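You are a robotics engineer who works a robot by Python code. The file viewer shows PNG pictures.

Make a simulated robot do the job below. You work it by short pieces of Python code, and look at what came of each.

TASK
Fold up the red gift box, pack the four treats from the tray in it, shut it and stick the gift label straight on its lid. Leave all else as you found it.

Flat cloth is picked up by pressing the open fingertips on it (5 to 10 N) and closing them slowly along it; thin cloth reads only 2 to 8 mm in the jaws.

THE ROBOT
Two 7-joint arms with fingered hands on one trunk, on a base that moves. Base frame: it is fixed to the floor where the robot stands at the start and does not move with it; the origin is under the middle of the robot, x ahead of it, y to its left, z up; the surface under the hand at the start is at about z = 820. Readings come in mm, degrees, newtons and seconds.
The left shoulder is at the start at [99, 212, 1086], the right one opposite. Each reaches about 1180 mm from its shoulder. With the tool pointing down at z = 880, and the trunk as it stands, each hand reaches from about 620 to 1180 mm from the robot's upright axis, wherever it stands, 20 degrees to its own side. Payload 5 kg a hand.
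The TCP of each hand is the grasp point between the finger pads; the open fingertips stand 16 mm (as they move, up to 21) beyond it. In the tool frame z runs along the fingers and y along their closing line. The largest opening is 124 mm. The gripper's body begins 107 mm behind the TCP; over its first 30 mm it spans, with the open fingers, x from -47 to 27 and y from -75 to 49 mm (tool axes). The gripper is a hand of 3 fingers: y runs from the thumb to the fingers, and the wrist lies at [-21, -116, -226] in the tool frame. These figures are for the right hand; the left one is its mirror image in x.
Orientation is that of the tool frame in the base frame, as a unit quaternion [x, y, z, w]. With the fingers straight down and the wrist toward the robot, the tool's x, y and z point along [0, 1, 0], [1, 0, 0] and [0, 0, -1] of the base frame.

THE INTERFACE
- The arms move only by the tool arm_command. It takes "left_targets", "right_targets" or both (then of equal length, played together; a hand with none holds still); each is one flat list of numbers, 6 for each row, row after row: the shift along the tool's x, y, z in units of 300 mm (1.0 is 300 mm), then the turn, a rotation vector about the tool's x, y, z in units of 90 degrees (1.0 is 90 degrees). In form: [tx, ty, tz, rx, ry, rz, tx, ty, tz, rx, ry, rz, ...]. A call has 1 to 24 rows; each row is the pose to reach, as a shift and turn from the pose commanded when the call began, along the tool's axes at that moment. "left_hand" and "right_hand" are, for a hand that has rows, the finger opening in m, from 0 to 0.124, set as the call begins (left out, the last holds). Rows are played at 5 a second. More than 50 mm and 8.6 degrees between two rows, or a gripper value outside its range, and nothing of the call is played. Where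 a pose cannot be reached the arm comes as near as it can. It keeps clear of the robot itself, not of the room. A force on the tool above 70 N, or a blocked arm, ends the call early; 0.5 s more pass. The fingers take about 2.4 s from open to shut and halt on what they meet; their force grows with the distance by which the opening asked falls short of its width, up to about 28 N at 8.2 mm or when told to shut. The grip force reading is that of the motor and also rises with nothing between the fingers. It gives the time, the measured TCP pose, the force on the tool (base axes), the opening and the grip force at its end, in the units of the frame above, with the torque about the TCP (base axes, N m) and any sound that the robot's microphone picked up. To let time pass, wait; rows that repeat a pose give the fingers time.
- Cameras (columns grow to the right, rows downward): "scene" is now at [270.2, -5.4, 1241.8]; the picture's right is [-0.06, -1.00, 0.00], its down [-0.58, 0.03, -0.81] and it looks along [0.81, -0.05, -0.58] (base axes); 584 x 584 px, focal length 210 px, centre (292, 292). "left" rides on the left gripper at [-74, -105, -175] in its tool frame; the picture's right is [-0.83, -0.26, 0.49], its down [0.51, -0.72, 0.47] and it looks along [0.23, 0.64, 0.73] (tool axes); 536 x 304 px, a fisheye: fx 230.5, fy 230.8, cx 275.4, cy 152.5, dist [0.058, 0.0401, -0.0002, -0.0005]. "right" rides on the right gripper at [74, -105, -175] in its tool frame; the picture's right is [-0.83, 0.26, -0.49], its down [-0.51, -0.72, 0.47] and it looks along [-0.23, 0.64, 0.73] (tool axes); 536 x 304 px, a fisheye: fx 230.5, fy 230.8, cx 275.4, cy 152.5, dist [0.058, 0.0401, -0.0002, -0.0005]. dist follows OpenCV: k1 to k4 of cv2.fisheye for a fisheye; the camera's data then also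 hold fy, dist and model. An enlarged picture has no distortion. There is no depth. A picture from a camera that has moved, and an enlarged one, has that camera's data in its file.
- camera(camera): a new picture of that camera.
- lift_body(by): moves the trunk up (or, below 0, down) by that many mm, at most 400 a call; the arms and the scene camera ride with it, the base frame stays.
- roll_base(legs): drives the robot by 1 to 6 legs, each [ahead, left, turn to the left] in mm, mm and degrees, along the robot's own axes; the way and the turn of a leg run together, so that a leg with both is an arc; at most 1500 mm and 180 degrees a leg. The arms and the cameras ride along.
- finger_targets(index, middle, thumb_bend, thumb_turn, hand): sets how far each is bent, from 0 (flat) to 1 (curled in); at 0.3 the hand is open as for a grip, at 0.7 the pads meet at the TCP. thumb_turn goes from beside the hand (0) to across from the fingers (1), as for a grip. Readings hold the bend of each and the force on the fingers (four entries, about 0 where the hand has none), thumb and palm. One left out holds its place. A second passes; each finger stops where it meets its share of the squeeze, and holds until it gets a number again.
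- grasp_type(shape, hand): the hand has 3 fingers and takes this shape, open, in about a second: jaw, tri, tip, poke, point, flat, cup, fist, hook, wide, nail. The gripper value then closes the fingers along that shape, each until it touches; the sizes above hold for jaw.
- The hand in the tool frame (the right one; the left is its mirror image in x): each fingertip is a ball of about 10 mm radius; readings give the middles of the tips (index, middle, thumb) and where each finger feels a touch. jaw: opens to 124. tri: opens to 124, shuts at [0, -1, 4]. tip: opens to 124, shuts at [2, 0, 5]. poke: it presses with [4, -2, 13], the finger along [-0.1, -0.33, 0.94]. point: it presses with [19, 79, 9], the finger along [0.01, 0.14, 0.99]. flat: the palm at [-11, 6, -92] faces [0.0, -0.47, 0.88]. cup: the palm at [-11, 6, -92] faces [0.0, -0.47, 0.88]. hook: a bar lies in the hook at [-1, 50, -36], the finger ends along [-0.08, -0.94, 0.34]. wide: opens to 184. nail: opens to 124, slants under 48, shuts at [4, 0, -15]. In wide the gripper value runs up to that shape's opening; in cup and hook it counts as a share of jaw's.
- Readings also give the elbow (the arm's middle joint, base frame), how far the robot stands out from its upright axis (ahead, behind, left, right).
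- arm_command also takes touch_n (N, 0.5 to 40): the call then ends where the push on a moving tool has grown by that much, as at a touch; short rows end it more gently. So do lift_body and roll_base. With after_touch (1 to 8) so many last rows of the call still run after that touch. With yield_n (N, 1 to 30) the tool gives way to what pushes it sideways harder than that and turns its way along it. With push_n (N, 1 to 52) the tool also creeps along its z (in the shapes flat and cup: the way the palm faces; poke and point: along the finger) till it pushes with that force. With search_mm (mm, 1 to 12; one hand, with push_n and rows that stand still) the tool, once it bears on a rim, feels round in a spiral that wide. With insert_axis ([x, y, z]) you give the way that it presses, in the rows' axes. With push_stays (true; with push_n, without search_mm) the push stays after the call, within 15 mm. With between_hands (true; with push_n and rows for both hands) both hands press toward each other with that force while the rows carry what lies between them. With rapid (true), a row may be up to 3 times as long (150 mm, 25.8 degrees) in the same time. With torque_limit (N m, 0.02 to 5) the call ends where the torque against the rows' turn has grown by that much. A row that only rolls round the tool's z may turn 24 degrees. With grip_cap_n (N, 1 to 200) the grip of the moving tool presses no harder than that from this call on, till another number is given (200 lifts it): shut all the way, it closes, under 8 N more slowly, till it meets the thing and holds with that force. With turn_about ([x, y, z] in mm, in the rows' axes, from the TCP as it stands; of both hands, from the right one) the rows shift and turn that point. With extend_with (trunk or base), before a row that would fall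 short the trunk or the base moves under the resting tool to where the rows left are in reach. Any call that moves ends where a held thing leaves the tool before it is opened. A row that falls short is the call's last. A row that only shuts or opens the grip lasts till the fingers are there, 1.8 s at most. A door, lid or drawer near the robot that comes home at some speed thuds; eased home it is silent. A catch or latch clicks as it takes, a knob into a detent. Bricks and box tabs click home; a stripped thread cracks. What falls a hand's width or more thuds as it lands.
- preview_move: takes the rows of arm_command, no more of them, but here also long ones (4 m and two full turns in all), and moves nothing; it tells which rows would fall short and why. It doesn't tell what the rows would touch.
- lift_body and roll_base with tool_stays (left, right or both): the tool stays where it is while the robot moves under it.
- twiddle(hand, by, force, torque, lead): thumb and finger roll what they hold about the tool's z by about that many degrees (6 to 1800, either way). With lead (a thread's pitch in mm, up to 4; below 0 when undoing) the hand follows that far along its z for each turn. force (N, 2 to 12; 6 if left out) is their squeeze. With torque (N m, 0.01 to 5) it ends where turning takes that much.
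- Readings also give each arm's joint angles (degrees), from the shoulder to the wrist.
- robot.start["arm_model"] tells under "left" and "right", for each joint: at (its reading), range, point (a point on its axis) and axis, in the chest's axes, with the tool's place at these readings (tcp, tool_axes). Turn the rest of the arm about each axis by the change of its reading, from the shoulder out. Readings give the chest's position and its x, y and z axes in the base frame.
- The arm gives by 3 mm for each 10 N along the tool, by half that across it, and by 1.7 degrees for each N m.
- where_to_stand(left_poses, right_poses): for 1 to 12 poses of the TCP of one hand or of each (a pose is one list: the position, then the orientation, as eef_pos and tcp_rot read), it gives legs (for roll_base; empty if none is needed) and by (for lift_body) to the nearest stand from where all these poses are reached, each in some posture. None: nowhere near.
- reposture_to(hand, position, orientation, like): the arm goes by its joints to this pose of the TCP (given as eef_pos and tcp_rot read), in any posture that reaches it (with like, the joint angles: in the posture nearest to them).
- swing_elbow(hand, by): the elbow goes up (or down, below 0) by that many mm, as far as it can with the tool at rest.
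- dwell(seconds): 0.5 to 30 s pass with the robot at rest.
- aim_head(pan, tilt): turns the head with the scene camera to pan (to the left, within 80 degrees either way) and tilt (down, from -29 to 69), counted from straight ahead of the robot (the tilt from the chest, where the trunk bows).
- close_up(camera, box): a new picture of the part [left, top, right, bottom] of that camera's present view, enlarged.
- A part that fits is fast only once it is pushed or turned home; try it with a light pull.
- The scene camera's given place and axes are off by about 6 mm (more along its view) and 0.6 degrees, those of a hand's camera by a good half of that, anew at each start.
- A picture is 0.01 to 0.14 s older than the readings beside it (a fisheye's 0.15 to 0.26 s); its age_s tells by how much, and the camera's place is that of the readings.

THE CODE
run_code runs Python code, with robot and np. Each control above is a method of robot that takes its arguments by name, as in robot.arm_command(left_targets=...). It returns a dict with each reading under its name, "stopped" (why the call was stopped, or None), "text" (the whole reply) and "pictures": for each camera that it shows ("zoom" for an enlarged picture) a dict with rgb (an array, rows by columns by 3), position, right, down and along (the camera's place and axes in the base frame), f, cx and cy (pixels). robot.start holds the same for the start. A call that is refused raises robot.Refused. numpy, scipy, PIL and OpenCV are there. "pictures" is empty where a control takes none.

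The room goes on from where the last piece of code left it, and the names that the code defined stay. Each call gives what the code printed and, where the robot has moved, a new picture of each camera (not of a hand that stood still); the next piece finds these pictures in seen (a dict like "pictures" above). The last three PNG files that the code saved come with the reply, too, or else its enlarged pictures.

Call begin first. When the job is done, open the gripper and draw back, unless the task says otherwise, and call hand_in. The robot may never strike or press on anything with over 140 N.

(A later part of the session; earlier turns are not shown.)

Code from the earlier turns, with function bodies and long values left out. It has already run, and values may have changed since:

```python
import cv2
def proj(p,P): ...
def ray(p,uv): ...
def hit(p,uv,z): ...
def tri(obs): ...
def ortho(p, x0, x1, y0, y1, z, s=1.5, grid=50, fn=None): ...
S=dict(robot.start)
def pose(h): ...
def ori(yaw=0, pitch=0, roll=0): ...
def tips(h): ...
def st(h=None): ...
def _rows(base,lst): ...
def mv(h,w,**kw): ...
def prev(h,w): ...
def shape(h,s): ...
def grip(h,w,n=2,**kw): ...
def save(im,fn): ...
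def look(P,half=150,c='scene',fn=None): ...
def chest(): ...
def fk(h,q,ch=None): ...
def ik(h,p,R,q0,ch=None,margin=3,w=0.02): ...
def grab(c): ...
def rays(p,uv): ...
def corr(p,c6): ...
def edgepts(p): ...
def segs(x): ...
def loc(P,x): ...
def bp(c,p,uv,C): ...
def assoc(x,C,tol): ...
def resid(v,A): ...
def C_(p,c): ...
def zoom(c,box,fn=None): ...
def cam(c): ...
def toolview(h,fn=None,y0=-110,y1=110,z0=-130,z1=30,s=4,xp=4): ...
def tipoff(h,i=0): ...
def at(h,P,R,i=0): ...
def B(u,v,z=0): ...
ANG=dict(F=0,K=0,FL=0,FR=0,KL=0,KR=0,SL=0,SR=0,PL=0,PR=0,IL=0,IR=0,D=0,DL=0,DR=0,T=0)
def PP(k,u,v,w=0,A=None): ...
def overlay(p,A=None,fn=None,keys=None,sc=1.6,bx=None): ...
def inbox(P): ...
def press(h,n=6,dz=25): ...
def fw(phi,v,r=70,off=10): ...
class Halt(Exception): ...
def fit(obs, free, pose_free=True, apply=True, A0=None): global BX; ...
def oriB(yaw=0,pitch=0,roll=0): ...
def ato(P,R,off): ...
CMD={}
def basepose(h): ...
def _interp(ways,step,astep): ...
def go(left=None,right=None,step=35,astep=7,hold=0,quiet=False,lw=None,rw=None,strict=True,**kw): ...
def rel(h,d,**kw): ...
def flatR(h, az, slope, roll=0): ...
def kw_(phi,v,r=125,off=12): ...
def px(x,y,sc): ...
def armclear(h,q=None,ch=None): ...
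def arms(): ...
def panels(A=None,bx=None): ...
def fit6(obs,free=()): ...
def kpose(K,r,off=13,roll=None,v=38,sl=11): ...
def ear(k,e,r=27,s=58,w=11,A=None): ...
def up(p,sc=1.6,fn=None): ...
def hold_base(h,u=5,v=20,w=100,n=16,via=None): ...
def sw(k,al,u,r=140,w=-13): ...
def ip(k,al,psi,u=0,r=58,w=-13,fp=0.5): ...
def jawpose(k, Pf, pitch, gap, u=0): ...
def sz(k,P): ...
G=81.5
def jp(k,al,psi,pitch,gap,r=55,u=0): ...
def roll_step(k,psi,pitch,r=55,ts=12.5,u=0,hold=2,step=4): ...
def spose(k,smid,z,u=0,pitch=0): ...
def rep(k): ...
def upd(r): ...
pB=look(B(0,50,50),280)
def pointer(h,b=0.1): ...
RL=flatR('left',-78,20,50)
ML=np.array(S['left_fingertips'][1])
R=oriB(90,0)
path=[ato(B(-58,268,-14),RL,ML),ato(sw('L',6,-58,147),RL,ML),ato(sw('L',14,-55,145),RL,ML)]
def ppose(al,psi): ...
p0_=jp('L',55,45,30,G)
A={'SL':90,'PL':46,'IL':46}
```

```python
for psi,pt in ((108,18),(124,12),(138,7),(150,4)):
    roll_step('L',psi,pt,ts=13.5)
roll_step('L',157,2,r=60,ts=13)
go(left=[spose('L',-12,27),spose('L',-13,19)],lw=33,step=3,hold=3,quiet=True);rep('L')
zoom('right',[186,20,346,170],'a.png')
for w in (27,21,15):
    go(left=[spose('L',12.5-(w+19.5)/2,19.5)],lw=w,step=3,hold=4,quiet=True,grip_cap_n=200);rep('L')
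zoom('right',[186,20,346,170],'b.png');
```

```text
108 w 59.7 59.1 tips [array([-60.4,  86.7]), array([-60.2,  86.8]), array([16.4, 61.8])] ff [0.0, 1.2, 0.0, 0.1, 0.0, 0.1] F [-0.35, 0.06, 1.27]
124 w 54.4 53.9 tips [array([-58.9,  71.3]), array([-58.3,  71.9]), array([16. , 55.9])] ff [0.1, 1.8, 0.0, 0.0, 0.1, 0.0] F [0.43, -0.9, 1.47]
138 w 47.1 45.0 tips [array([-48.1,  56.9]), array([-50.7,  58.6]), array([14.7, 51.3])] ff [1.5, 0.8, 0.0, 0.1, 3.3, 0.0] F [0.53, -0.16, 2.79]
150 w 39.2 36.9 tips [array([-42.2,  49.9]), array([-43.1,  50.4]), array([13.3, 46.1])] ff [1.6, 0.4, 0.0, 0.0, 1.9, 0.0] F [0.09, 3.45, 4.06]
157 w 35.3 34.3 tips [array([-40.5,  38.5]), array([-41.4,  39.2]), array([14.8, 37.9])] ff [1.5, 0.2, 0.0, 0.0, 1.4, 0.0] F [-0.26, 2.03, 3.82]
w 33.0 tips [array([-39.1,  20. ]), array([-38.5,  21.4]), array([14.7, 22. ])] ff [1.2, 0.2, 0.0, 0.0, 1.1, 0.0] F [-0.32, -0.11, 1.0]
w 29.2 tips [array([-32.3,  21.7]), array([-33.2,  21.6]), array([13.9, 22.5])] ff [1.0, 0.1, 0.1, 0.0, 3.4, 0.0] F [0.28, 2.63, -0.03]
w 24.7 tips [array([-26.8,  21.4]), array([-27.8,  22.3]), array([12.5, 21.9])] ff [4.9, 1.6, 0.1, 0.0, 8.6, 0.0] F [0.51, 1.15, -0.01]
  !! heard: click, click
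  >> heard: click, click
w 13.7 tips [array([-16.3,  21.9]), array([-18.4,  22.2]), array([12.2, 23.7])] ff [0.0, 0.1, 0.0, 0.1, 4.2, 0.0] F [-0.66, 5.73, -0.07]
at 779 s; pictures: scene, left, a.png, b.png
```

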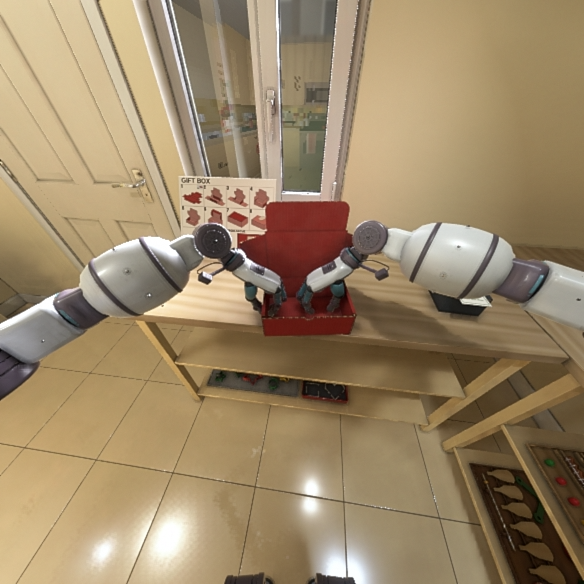

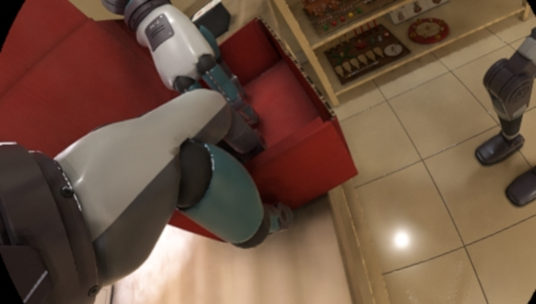

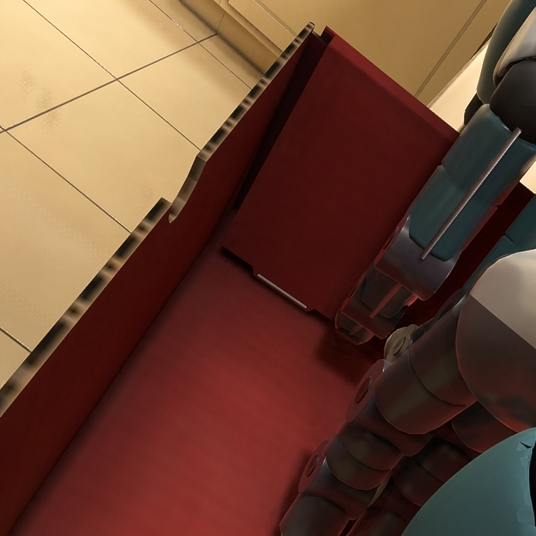

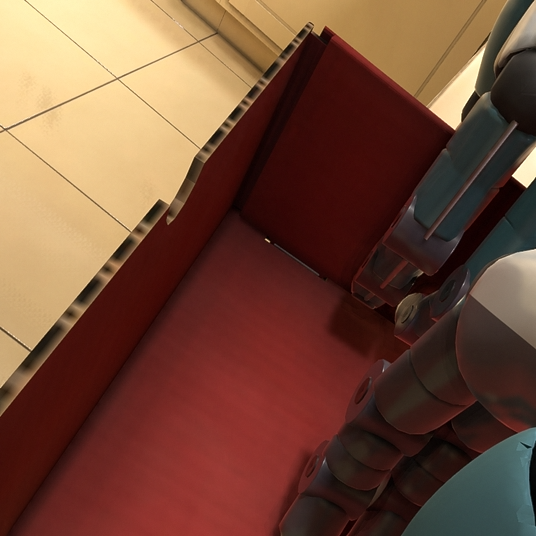

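```python
ANG.update(SL=90,PL=90,IL=90,KL=90,FL=90)
go(left=[spose('L',-3,22)],lw=26,hold=3,quiet=True);rep('L')
go(right=[(pose('right')[0]+[0,0,130],oriB(90)),(B(-60,-300,210),oriB(65))],quiet=True)
go(left=[spose('L',-3,50)],step=10,hold=1,quiet=True)
grip('left',0,n=5,grip_cap_n=20);rep('L')
BX=np.array([765.,105,-5.])
go(left=[spose('L',-3,51)],step=6,astep=1.0,hold=2)
grip('left',50,n=3)
go(left=[spose('L',-3,135),(B(-110,290,210),oriB(-70))],quiet=True)
r=upd(robot.roll_base(legs=[[70,-190,0]]));print(r['stopped'],S['robot x, y, heading']);CMD.clear();st();arms()
pB=look(B(0,0,80),230);overlay(pB,fn='a.png');
```

```text
!! heard: click, click
  >> heard: click, click
w 23.2 tips [array([-25.8,  22.9]), array([-25.1,  23.1]), array([21.8, 22.5])] ff [0.1, 0.1, 0.0, 0.0, 0.0, 0.1] F [-0.11, -0.05, -0.15]
  OFF right 8.8 0.5
w 4.3 tips [array([-13.4,  50.2]), array([-14.5,  50.9]), array([10.8, 52.2])] ff [11.7, 5.7, 0.1, 0.0, 17.4, 0.0] F [-0.28, 0.19, 0.09]
left pos [770.8 225.3 876.7] z [-0.01, -0.0, -1.0] y [-0.08, -1.0, 0.0] F [-0.6, -0.5, 0.8] w 4.1 ff [11.2, 6.3, 0.0, 0.1, 17.6, 0.0]
None [76.4, 34.9, 0.4]
left pos [ 754.8  217.2 1032.1] z [0.0, 0.0, -1.0] y [0.26, -0.97, 0.0] F [-0.4, 0.2, 0.6] w 48.3 ff [0.0, 0.0, 0.1, 0.0, 0.0, 0.0]
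right pos [ 727.3 -302.7 1021.6] z [-0.01, 0.0, -1.0] y [0.37, 0.93, 0.0] F [0.7, -0.1, 0.1] w 47.0 ff [0.0, 0.1, 0.1, 0.0, 0.0, 0.0]
left q [101.9, 53.7, -52.1, 108.5, 100.1, -80.0, -23.7] elbow [453.9, 615.9, 1083.9] clear table/disp (272, 631)
right q [116.7, 75.0, -73.9, 108.2, 113.7, -70.5, -36.1] elbow [321.8, -628.1, 1163.1] clear table/disp (268, 275)
at 798 s; pictures: scene, right, left, a.png
```

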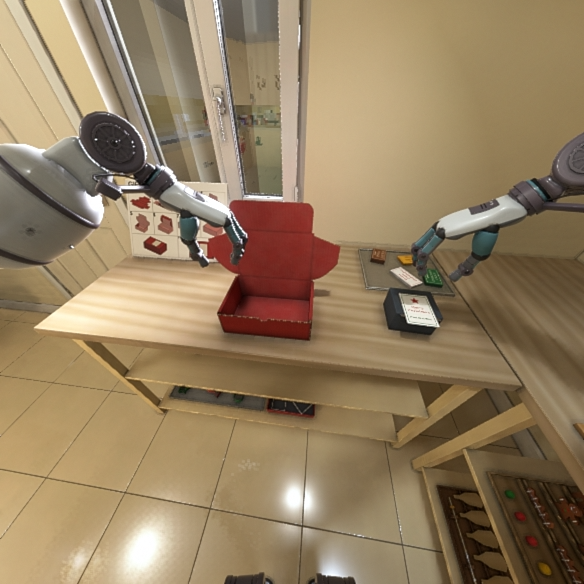

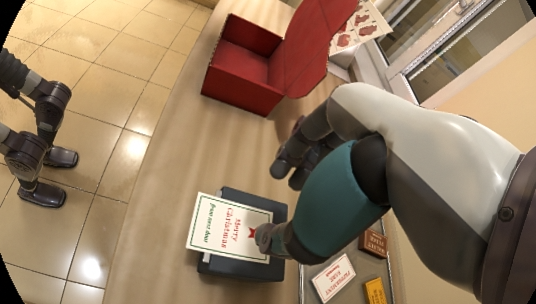

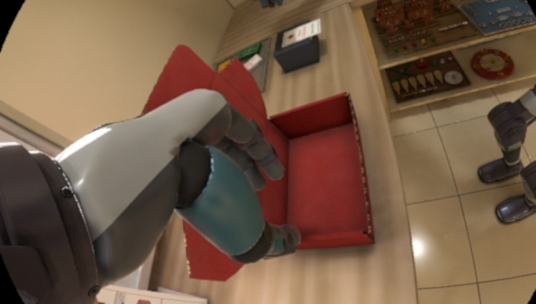

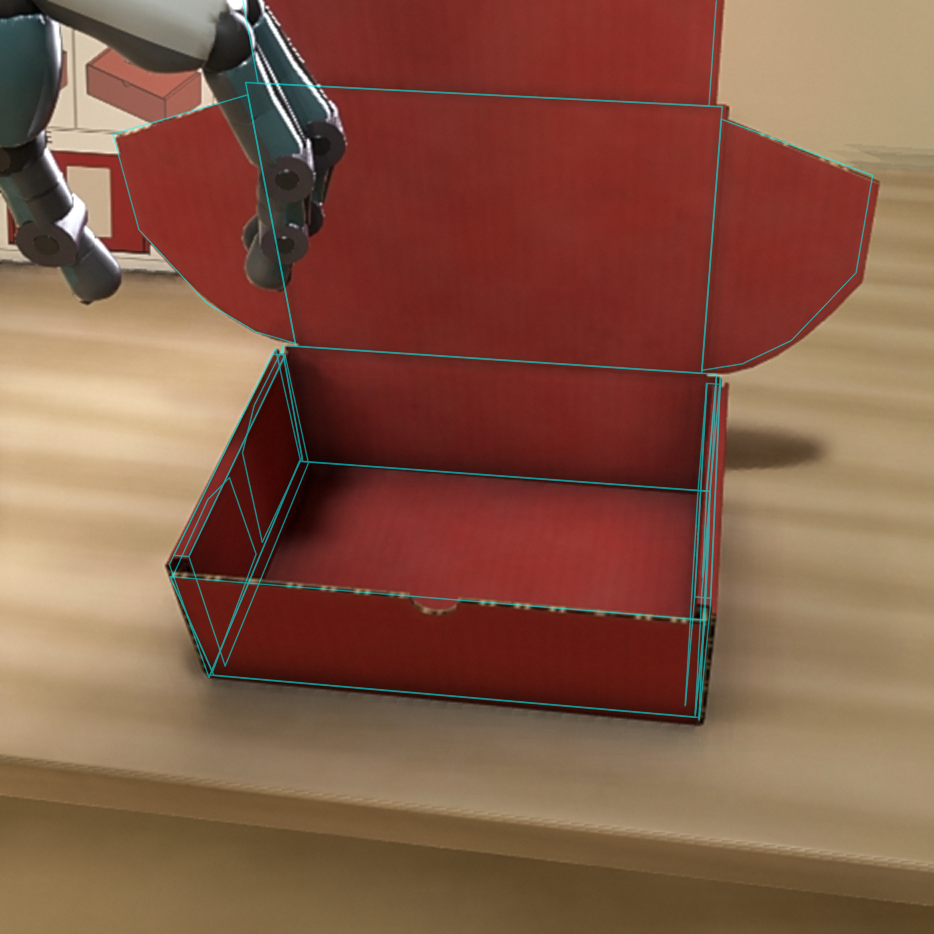

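```python
st()
arms()
p=cam('scene')
up(p,1.7,'/tmp/s.png')
```

```text
left pos [ 754.8  217.2 1032.1] z [0.0, 0.0, -1.0] y [0.26, -0.97, 0.0] F [-0.4, 0.2, 0.6] w 48.3 ff [0.0, 0.0, 0.1, 0.0, 0.0, 0.0]
right pos [ 727.3 -302.7 1021.6] z [-0.01, 0.0, -1.0] y [0.37, 0.93, 0.0] F [0.7, -0.1, 0.1] w 47.0 ff [0.0, 0.1, 0.1, 0.0, 0.0, 0.0]
left q [101.9, 53.7, -52.1, 108.5, 100.1, -80.0, -23.7] elbow [453.9, 615.9, 1083.9] clear table/disp (272, 631)
right q [116.7, 75.0, -73.9, 108.2, 113.7, -70.5, -36.1] elbow [321.8, -628.1, 1163.1] clear table/disp (268, 275)
at 798 s; pictures: s.png
```

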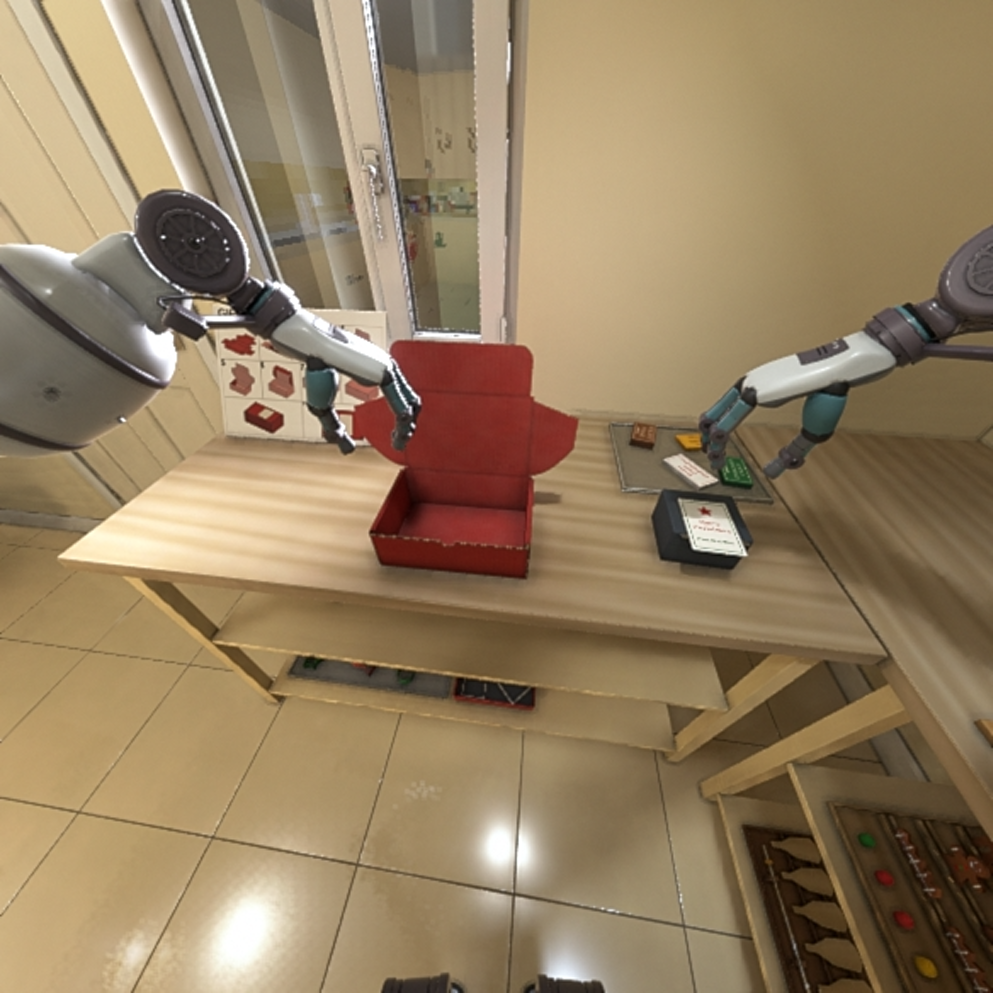

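```python
z1=look(B(0,0,50),170,'scene','/tmp/a.png')
z2=look([1020,-390,830],190,'scene','/tmp/b.png')
pl=cam('left');up(pl,2,'/tmp/c.png')
print(ANG,BX)
```

```text
{'F': np.float64(85.0372924548412), 'K': np.float64(86.04785931582731), 'FL': 90, 'FR': 90, 'KL': 90, 'KR': 90, 'SL': 90, 'SR': 90, 'PL': 90, 'PR': 90, 'IL': 90, 'IR': 90, 'D': 2, 'DL': 0, 'DR': 0, 'T': 0} [765. 105.  -5.]
at 798 s; pictures: a.png, b.png, c.png
```

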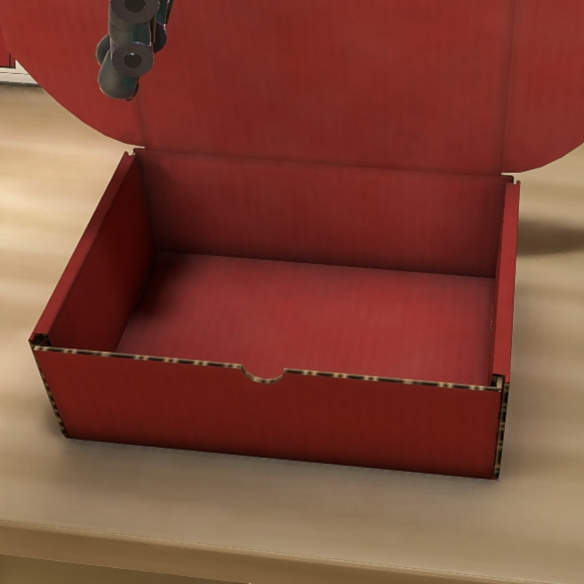

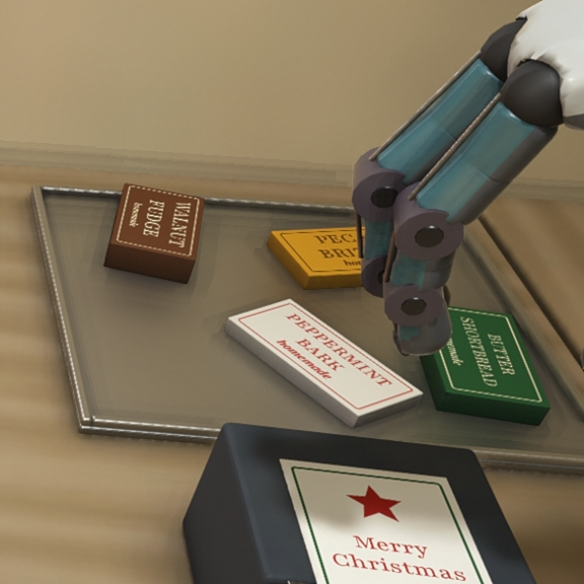

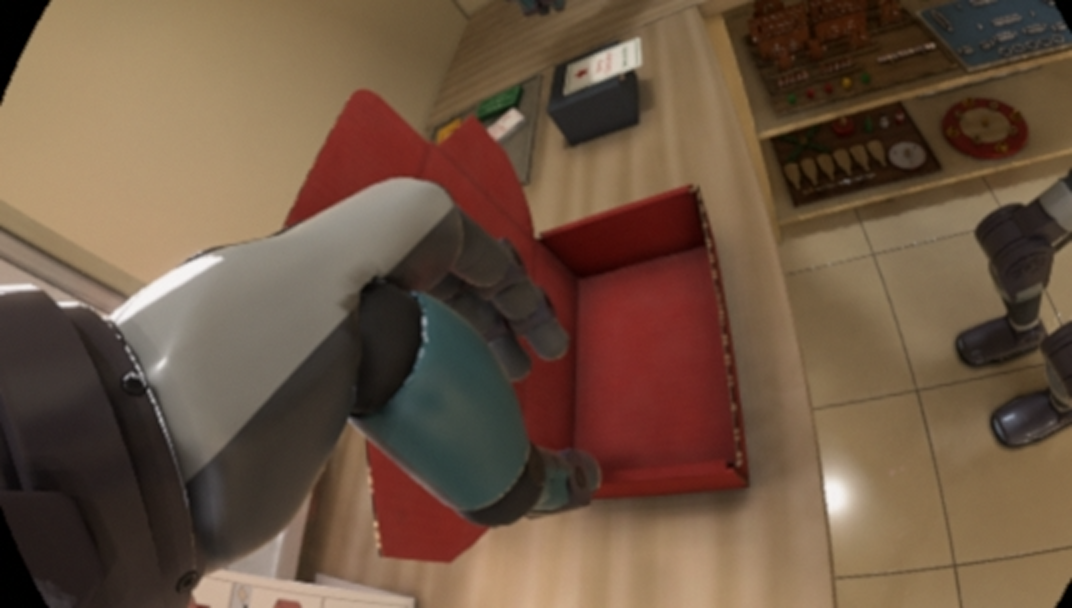

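```python
go(left=[((740,330,1060),ori(-60))],quiet=True)
z1=look(B(0,112,35),70,'scene','/tmp/a.png')
p=cam('scene')
z2=zoom('scene',[122,175,232,265],'/tmp/b.png')
overlay(p,fn='/tmp/c.png')
```

```text
at 800 s; pictures: scene, left, a.png, b.png, c.png
```

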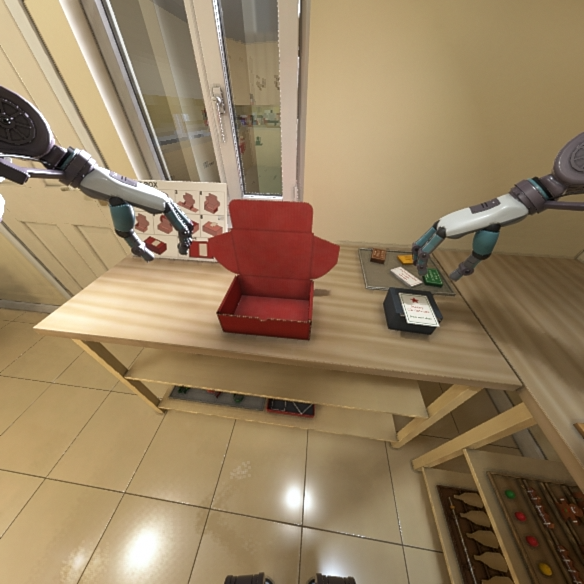

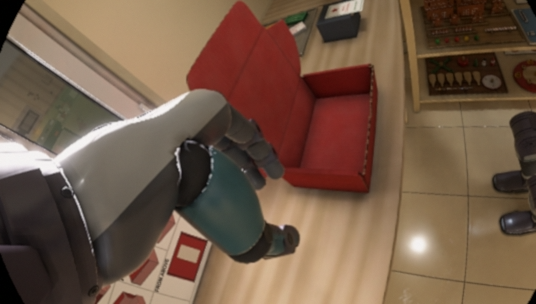

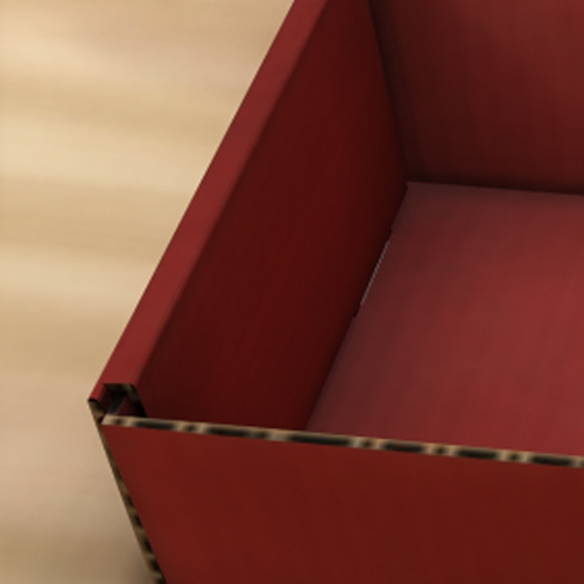

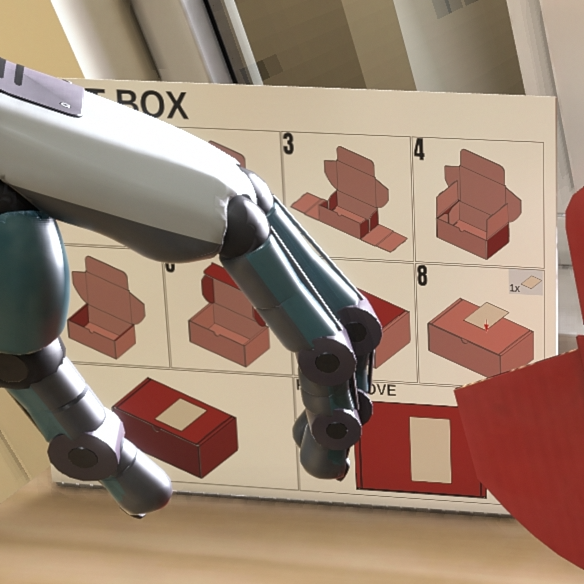

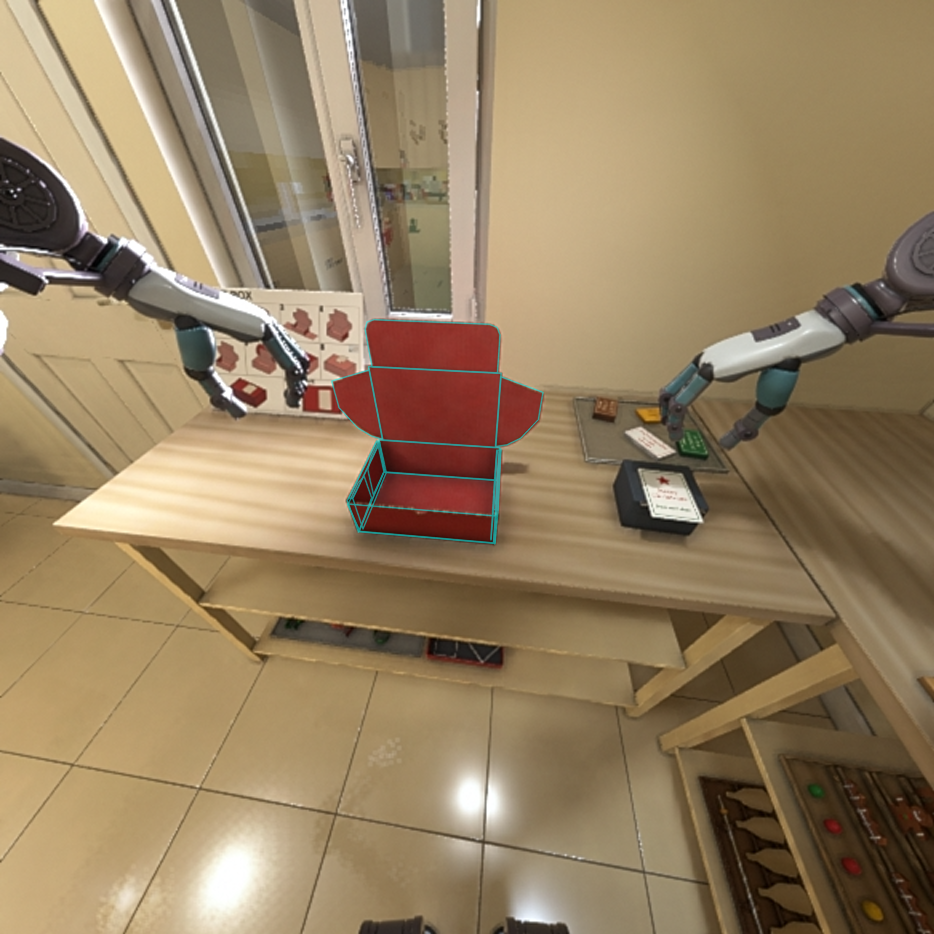

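```python
go(right=[((760,-400,1090),ori(15))],rw=100,quiet=True)
st('right');arms()
T1=look([1020,-400,830],170,'scene','/tmp/a.png')
T2=look([1020,-400,830],230,'right','/tmp/b.png')
print(T1['position'],T2['position'])
```

```text
right pos [ 759.7 -399.2 1087.7] z [0.0, -0.0, -1.0] y [0.97, 0.26, 0.0] F [0.1, -0.3, 0.8] w 97.2 ff [0.0, 0.0, 0.1, 0.0, 0.1, 0.0]
left q [100.4, 66.1, -48.3, 110.2, 101.3, -78.4, -18.5] elbow [370.1, 673.0, 1108.6] clear table/disp (327, 735)
right q [120.2, 80.5, -69.6, 111.2, 85.9, -71.9, 17.0] elbow [277.5, -641.9, 1176.9] clear table/disp (283, 344)
[ 334.1   34.4 1312.1] [ 646.5 -354.1 1252.1]
at 802 s; pictures: scene, right, a.png, b.png
```

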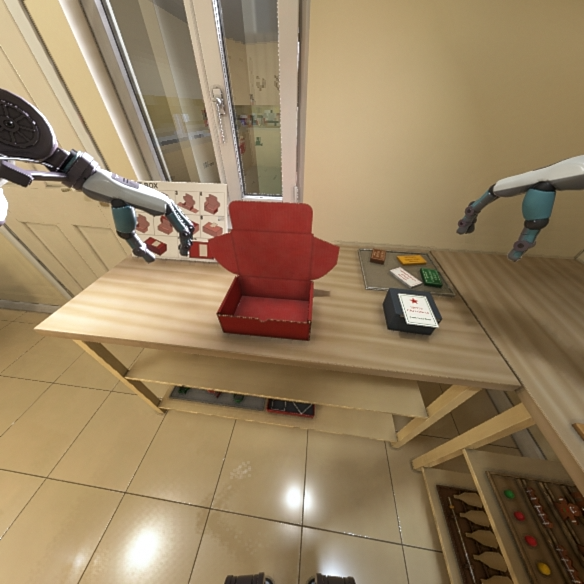

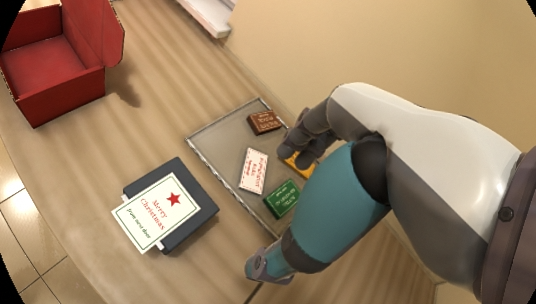

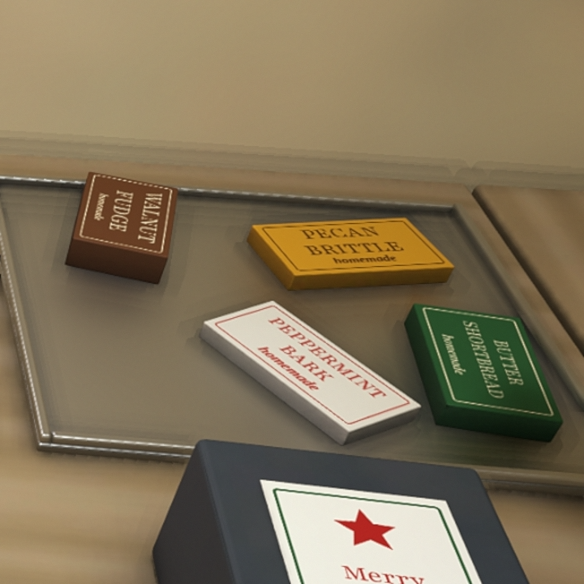

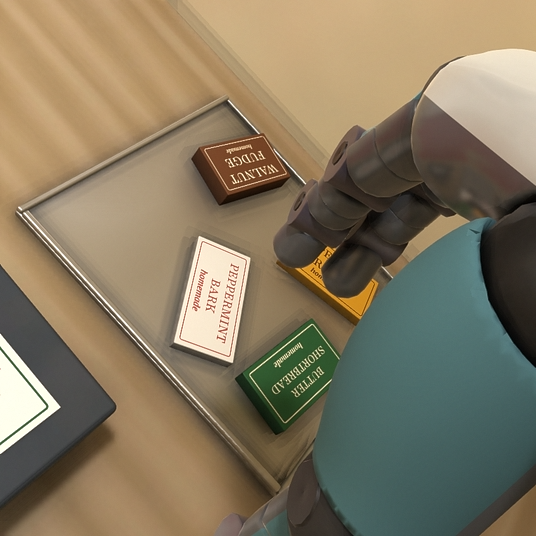

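```python
C={'fudge':[((73,238),(201,147)),((168,256),(228,193)),((179,188),(290,177)),((88,172),(263,134))],
'bark':[((203,322),(199,236)),((349,433),(174,343)),((421,405),(233,364)),((272,301),(251,258))],
'short':[((451,406),(243,370)),((564,420),(286,424)),((521,316),None),((414,304),(311,319))],
'brittle':[((295,276),(277,263)),((454,266),(358,320)),((404,217),None),((252,225),None)]}
TR={}
for k,L in C.items():
    Ps=[tri([(T1,a),(T2,b)]) for a,b in L if b]
    z=np.mean([P[0][2] for P in Ps])
    print(k,[ (np.round(P[0],1).tolist(),round(P[1][0],1)) for P in Ps])
    Q=np.array([hit(T1,a,z) for a,b in L])
    e=[Q[(i+1)%4]-Q[i] for i in range(4)]
    print('  z',round(z,1),'c',Q.mean(0).round(1),'sides',[round(np.linalg.norm(x),1) for x in e],'dirs',[round(np.degrees(np.arctan2(x[1],x[0])),1) for x in e])
    TR[k]=Q
print('fudge bottom',tri([(T1,(66,264)),(T2,(192,159))]),tri([(T1,(159,283)),(T2,(219,204))]))
print('short bottom',tri([(T1,(438,424)),(T2,(236,379))]),tri([(T1,(550,441)),(T2,(277,434))]))
print('tray corner',tri([(T1,(40,442)),(T2,(18,210))]))
```

```text
fudge [([1062.7, -278.2, 841.7], np.float64(0.0)), ([1039.2, -326.5, 845.2], np.float64(0.1)), ([1115.9, -358.0, 844.1], np.float64(0.7)), ([1139.1, -308.3, 841.2], np.float64(0.7))]
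  z 843.1 c [1089.8 -317.9  843.1] sides [np.float64(54.1), np.float64(82.5), np.float64(55.1), np.float64(82.3)] dirs [np.float64(-109.7), np.float64(-22.0), np.float64(70.5), np.float64(158.8)]
bark [([989.2, -334.3, 833.8], np.float64(0.5)), ([894.5, -378.0, 833.5], np.float64(0.5)), ([915.7, -424.2, 834.8], np.float64(1.0)), ([1011.2, -381.2, 833.3], np.float64(0.3))]
  z 833.9 c [ 953.4 -379.4  833.9] sides [np.float64(104.6), np.float64(52.8), np.float64(102.9), np.float64(51.1)] dirs [np.float64(-155.5), np.float64(-63.7), np.float64(25.4), np.float64(114.4)]
short [([911.6, -433.8, 840.3], np.float64(1.6)), ([900.9, -486.3, 840.7], np.float64(1.8)), ([1001.7, -456.5, 838.7], np.float64(0.6))]
  z 839.9 c [ 950.3 -471.9  839.9] sides [np.float64(54.1), np.float64(93.5), np.float64(56.2), np.float64(93.1)] dirs [np.float64(-101.0), np.float64(-14.2), np.float64(79.2), np.float64(167.1)]
brittle [([1028.1, -401.0, 836.6], np.float64(2.9)), ([1036.6, -493.7, 841.7], np.float64(0.3))]
  z 839.1 c [1061.6 -444.8  839.1] sides [np.float64(98.5), np.float64(53.5), np.float64(97.7), np.float64(54.6)] dirs [np.float64(-83.0), np.float64(6.6), np.float64(96.4), np.float64(-174.1)]
fudge bottom (array([1060.7, -278. ,  824.1]), array([0.3, 0.3])) (array([1038.9, -326.7,  826.4]), array([0.2, 0.2]))
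short bottom (array([ 912.6, -435.4,  825.2]), array([0.3, 0.3])) (array([ 900.4, -488.2,  824.8]), array([0.2, 0.2]))
tray corner (array([ 895.5, -221.6,  824.1]), array([0.5, 0.5]))
at 802 s; pictures: none, as the robot has not moved
```

```python
for n,uv in dict(far_r=(455,208),far_mid=(180,189),near_l=(40,442),near_r=(560,487),right=(580,405)).items(): print(n,hit(T1,uv,828).round(0))
print('wall foot',hit(T1,(300,165),820.5).round(0),hit(T1,(470,182),820.5).round(0))
for nm,P,yaws in (('bark',(953,-379,840),(115,100,-65,25)),('short',(950,-472,842),(76.5,)),('brittle',(1062,-445,840),(6.5,)),('fudge',(1090,-318,842),(70,))):
    for y in yaws:
        print(nm,y,end=': ');prev('right',[(np.array(P)+[0,0,150],ori(y)),(P,ori(y))])
```

```text
far_r [1123. -540.  828.]
far_mid [1143. -372.  828.]
near_l [ 892. -219.  828.]
near_r [ 862. -472.  828.]
right [ 927. -516.  828.]
wall foot [1188. -469.  820.] [1168. -574.  820.]
bark 115: every row is in reach
right fingertips at the last pose, as now bent (base frame): [[920.0, -329.0, 835.0], [941.0, -319.0, 835.0], [978.0, -434.0, 836.0]]
bark 100: every row is in reach
right fingertips at the last pose, as now bent (base frame): [[934.0, -322.0, 834.0], [957.0, -318.0, 835.0], [963.0, -439.0, 836.0]]
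bark -65: every row is in reach
right fingertips at the last pose, as now bent (base frame): [[984.0, -429.0, 834.0], [963.0, -439.0, 835.0], [926.0, -324.0, 837.0]]
bark 25: every row is in reach
right fingertips at the last pose, as now bent (base frame): [[1002.0, -347.0, 834.0], [1012.0, -368.0, 835.0], [897.0, -405.0, 837.0]]
short 76.5: every row is in reach
right fingertips at the last pose, as now bent (base frame): [[955.0, -413.0, 836.0], [977.0, -418.0, 837.0], [935.0, -531.0, 839.0]]
brittle 6.5: every row is in reach
right fingertips at the last pose, as now bent (base frame): [[1119.0, -431.0, 833.0], [1121.0, -454.0, 834.0], [1000.0, -452.0, 836.0]]
fudge 70: right hand would fall short: row 1, 2 (row 1: the arm is stretched; short by 21.0 mm and 3.0 degrees; the last pose is in reach with the trunk moved by -150.0 mm; with extend_with the robot looks for a place from which the rows are in reach)
right fingertips at the last pose, as now bent (base frame): [[1102.0, -260.0, 835.0], [1124.0, -268.0, 836.0], [1068.0, -376.0, 838.0]]
at 802 s; pictures: scene
```

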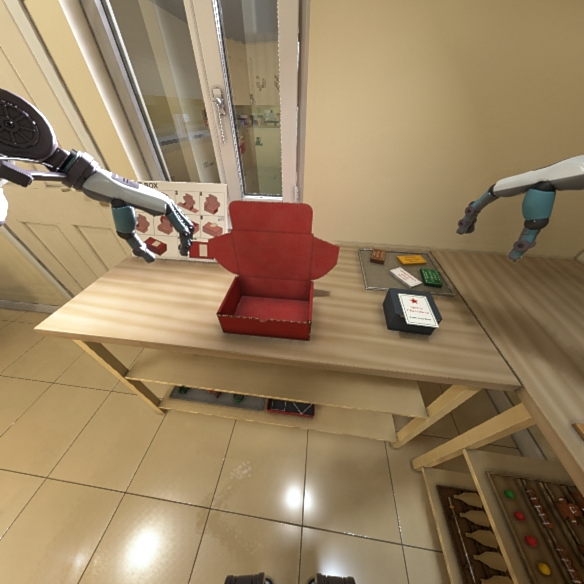

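```python
TT={'bark':dict(c=(953.4,-379.4),yaw=25,L=104,W=52,top=834),
'brittle':dict(c=(1062,-445),yaw=96.5,L=98,W=54,top=838),
'short':dict(c=(951,-472),yaw=-13.5,L=93,W=55,top=840),
'fudge':dict(c=(1089.5,-318),yaw=-21.5,L=82,W=55,top=843)}
def outline(k):
    t=TT[k];a=np.radians(t['yaw']);e=np.array([np.cos(a),np.sin(a),0]);n=np.array([-e[1],e[0],0]);c=np.r_[t['c'],t['top']]
    return np.array([c+e*t['L']/2*i+n*t['W']/2*j for i,j in ((1,1),(1,-1),(-1,-1),(-1,1))])
def draw(p,polys,fn,pts=(),sc=1):
    im=cv2.resize(p['rgb'],None,fx=sc,fy=sc,interpolation=cv2.INTER_CUBIC);ov=im.copy()
    for g in polys:
        g2=np.vstack([np.linspace(g[i],g[(i+1)%len(g)],8) for i in range(len(g))])
        cv2.polylines(ov,[np.round(((proj(p,g2)+.5)*sc-.5)*8).astype(np.int32)],True,(0,255,255),1,cv2.LINE_AA,3)
    for P in pts:
        q=(proj(p,P)[0]+.5)*sc-.5;cv2.circle(ov,(int(q[0]),int(q[1])),3,(255,0,255),-1)
    save(cv2.addWeighted(im,0.4,ov,0.6,0),fn)
def gp(k,z):
    t=TT[k];R=ori(t['yaw']);return (np.r_[t['c'],z]-R.apply([-1.5,0,0]),R)
def hover(k,z=885):
    t=TT[k]
    go(right=[gp(k,990),gp(k,z)],rw=min(124,t['L']+20),quiet=True,hold=1)
    st('right');print(tips('right').round(1),S['right_fingertips'])
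    a=look(np.r_[t['c'],t['top']],110,'right');draw(a,[outline(j) for j in TT],'/tmp/a.png')
    b=look(np.r_[t['c'],t['top']+20],110,'scene');draw(b,[outline(j) for j in TT],'/tmp/b.png',tips('right'))
    return a,b
a,b=hover('bark');arms()
```

```text
right pos [ 952.5 -377.9  885.2] z [-0.01, 0.0, -1.0] y [0.91, 0.42, -0.0] F [0.7, -0.4, 0.2] w 116.2 ff [0.1, 0.1, 0.0, 0.1, 0.0, 0.0]
[[1013.6 -340.6  880.9]
 [1024.3 -361.6  879.9]
 [ 886.8 -408.5  883.7]] [[8.1, 71.2, 4.0], [-15.5, 72.0, 4.9], [-0.1, -72.5, 1.9]]
left q [100.8, 66.2, -48.5, 110.2, 101.4, -78.3, -18.5] elbow [366.1, 674.4, 1110.8] clear table/disp (326, 734)
right q [109.3, 59.8, -77.9, 81.1, 86.8, -53.3, -5.0] elbow [428.6, -569.7, 1110.9] clear table/disp (211, 164)
at 805 s; pictures: scene, right, a.png, b.png
```

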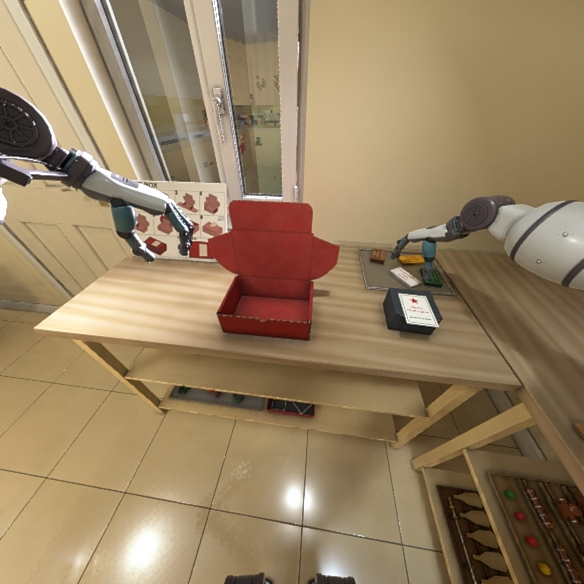

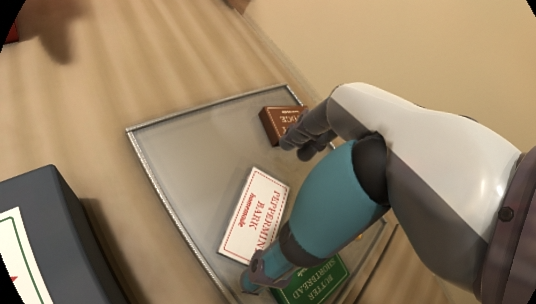

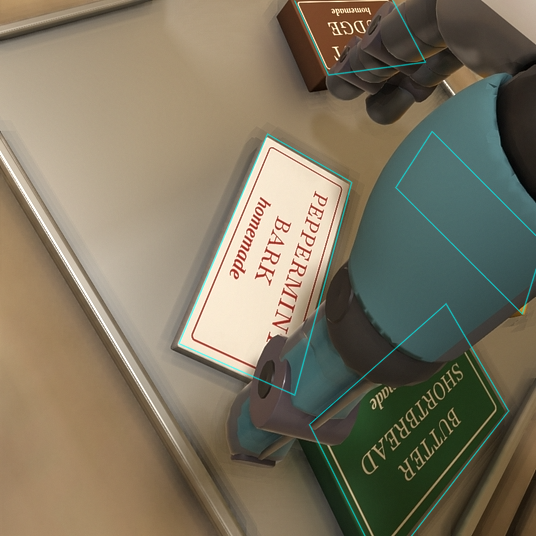

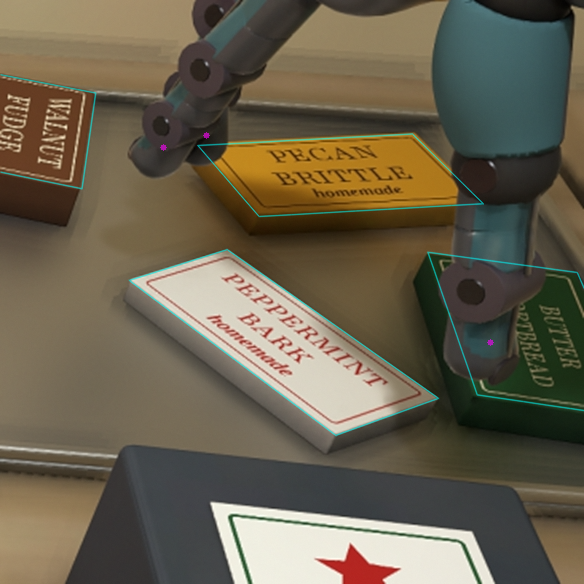

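```python
def gp(k,z,pitch=1.5):
    t=TT[k];R=ori(t['yaw'],pitch);return (np.r_[t['c'],z]-R.apply([-1.5,0,0]),R)
def pick(k,cap=8,zs=850):
    t=TT[k]
    go(right=[gp(k,zs)],quiet=True,step=15)
    r=go(right=[gp(k,830)],quiet=True,step=2.5,touch_n=2)
    st('right');print(tips('right').round(1))
    p,R=pose('right')
    go(right=[(p+[0,0,0.7],R)],quiet=True)
    grip('right',t['L']-20,n=6,grip_cap_n=cap)
    st('right');print(tips('right').round(1),S.get('right_grip force'))
    rel('right',(0,0,25),step=6,quiet=True,hold=2)
    st('right')
    look(pose('right')[0],110,'right','/tmp/a.png');look(pose('right')[0],110,'scene','/tmp/b.png')
pick('bark')
print([k for k in S if 'right' in k])
```

```text
right pos [ 952.7 -377.1  843.8] z [0.02, 0.01, -1.0] y [0.91, 0.42, 0.02] F [0.7, -1.0, 0.2] w 116.1 ff [0.0, 0.1, 0.0, 0.1, 0.2, 0.0]
[[1013.9 -339.7  841.5]
 [1024.6 -360.8  840.7]
 [ 886.6 -407.5  840.4]]
right pos [ 951.4 -376.6  845.7] z [0.03, 0.01, -1.0] y [0.91, 0.42, 0.03] F [1.3, -0.1, 2.6] w 98.1 ff [4.2, 0.8, 0.0, 0.0, 3.9, 0.0]
[[1001.1 -343.9  843.1]
 [1012.1 -365.2  842.6]
 [ 897.9 -401.9  839.2]] None
STOPPED stopped in row 4 (right hand): the held thing left the tool; the commanded pose is now the measured one
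Traceback (most recent call last):
  File "code100", line 12, in pick
    rel('right',(0,0,25),step=6,quiet=True,hold=2)
    ~~~^^^^^^^^^^^^^^^^^^^^^^^^^^^^^^^^^^^^^^^^^^^
  File "code31", line 55, in rel
    p,R=basepose(h);return mv(h,(p+np.array(d,float),R),**kw)
                           ~~^^^^^^^^^^^^^^^^^^^^^^^^^^^^^^^^
  File "code5", line 65, in mv
    def mv(h,w,**kw): return go(**{h:w},**kw)
                             ~~^^^^^^^^^^^^^^
  File "code31", line 52, in go
    if strict and (bad or 'out of reach' in r['text'] or (r['stopped'] and 'touch_n' not in kw)): raise Halt('move fell short')
                                                                                                  ^^^^^^^^^^^^^^^^^^^^^^^^^^^^^
Halt: move fell short
at 813 s; pictures: scene, right
```

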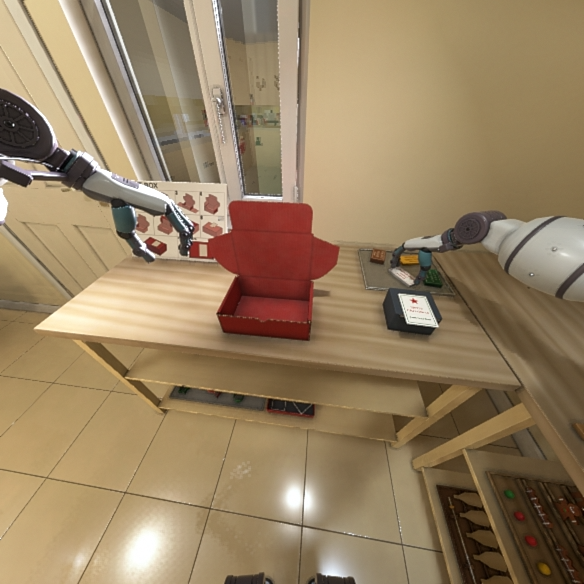

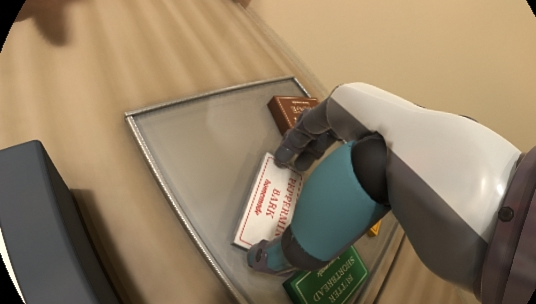

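```python
st('right');print(tips('right').round(1))
grip('right',113,n=4)
st('right');print(tips('right').round(1),S['right_fingertips'])
k='bark';t=TT[k]
a=look(np.r_[t['c'],t['top']],110,'right');draw(a,[outline(j) for j in TT],'/tmp/a.png')
b=look(np.r_[t['c'],t['top']+20],110,'scene');draw(b,[outline(j) for j in TT],'/tmp/b.png',tips('right'))
```

```text
right pos [ 951.6 -376.3  853.5] z [0.03, 0.01, -1.0] y [0.91, 0.42, 0.03] F [-0.5, -0.1, 0.1] w 83.9 ff [0.0, 0.1, 0.1, 0.1, 0.0, 0.0]
[[ 995.3 -347.   850.2]
 [1005.4 -367.6  849.9]
 [ 903.1 -398.4  849.2]]
right pos [ 951.9 -376.1  854.6] z [0.03, 0.01, -1.0] y [0.91, 0.42, 0.03] F [0.9, 0.1, -0.7] w 112.2 ff [0.0, 0.0, 0.0, 0.1, 0.0, 0.0]
[[1007.8 -340.1  851.1]
 [1018.1 -361.4  851.3]
 [ 891.9 -404.   849.7]] [[9.0, 65.7, 5.4], [-14.7, 66.1, 5.2], [0.1, -66.3, 3.0]]
at 815 s; pictures: scene, right, a.png, b.png
```

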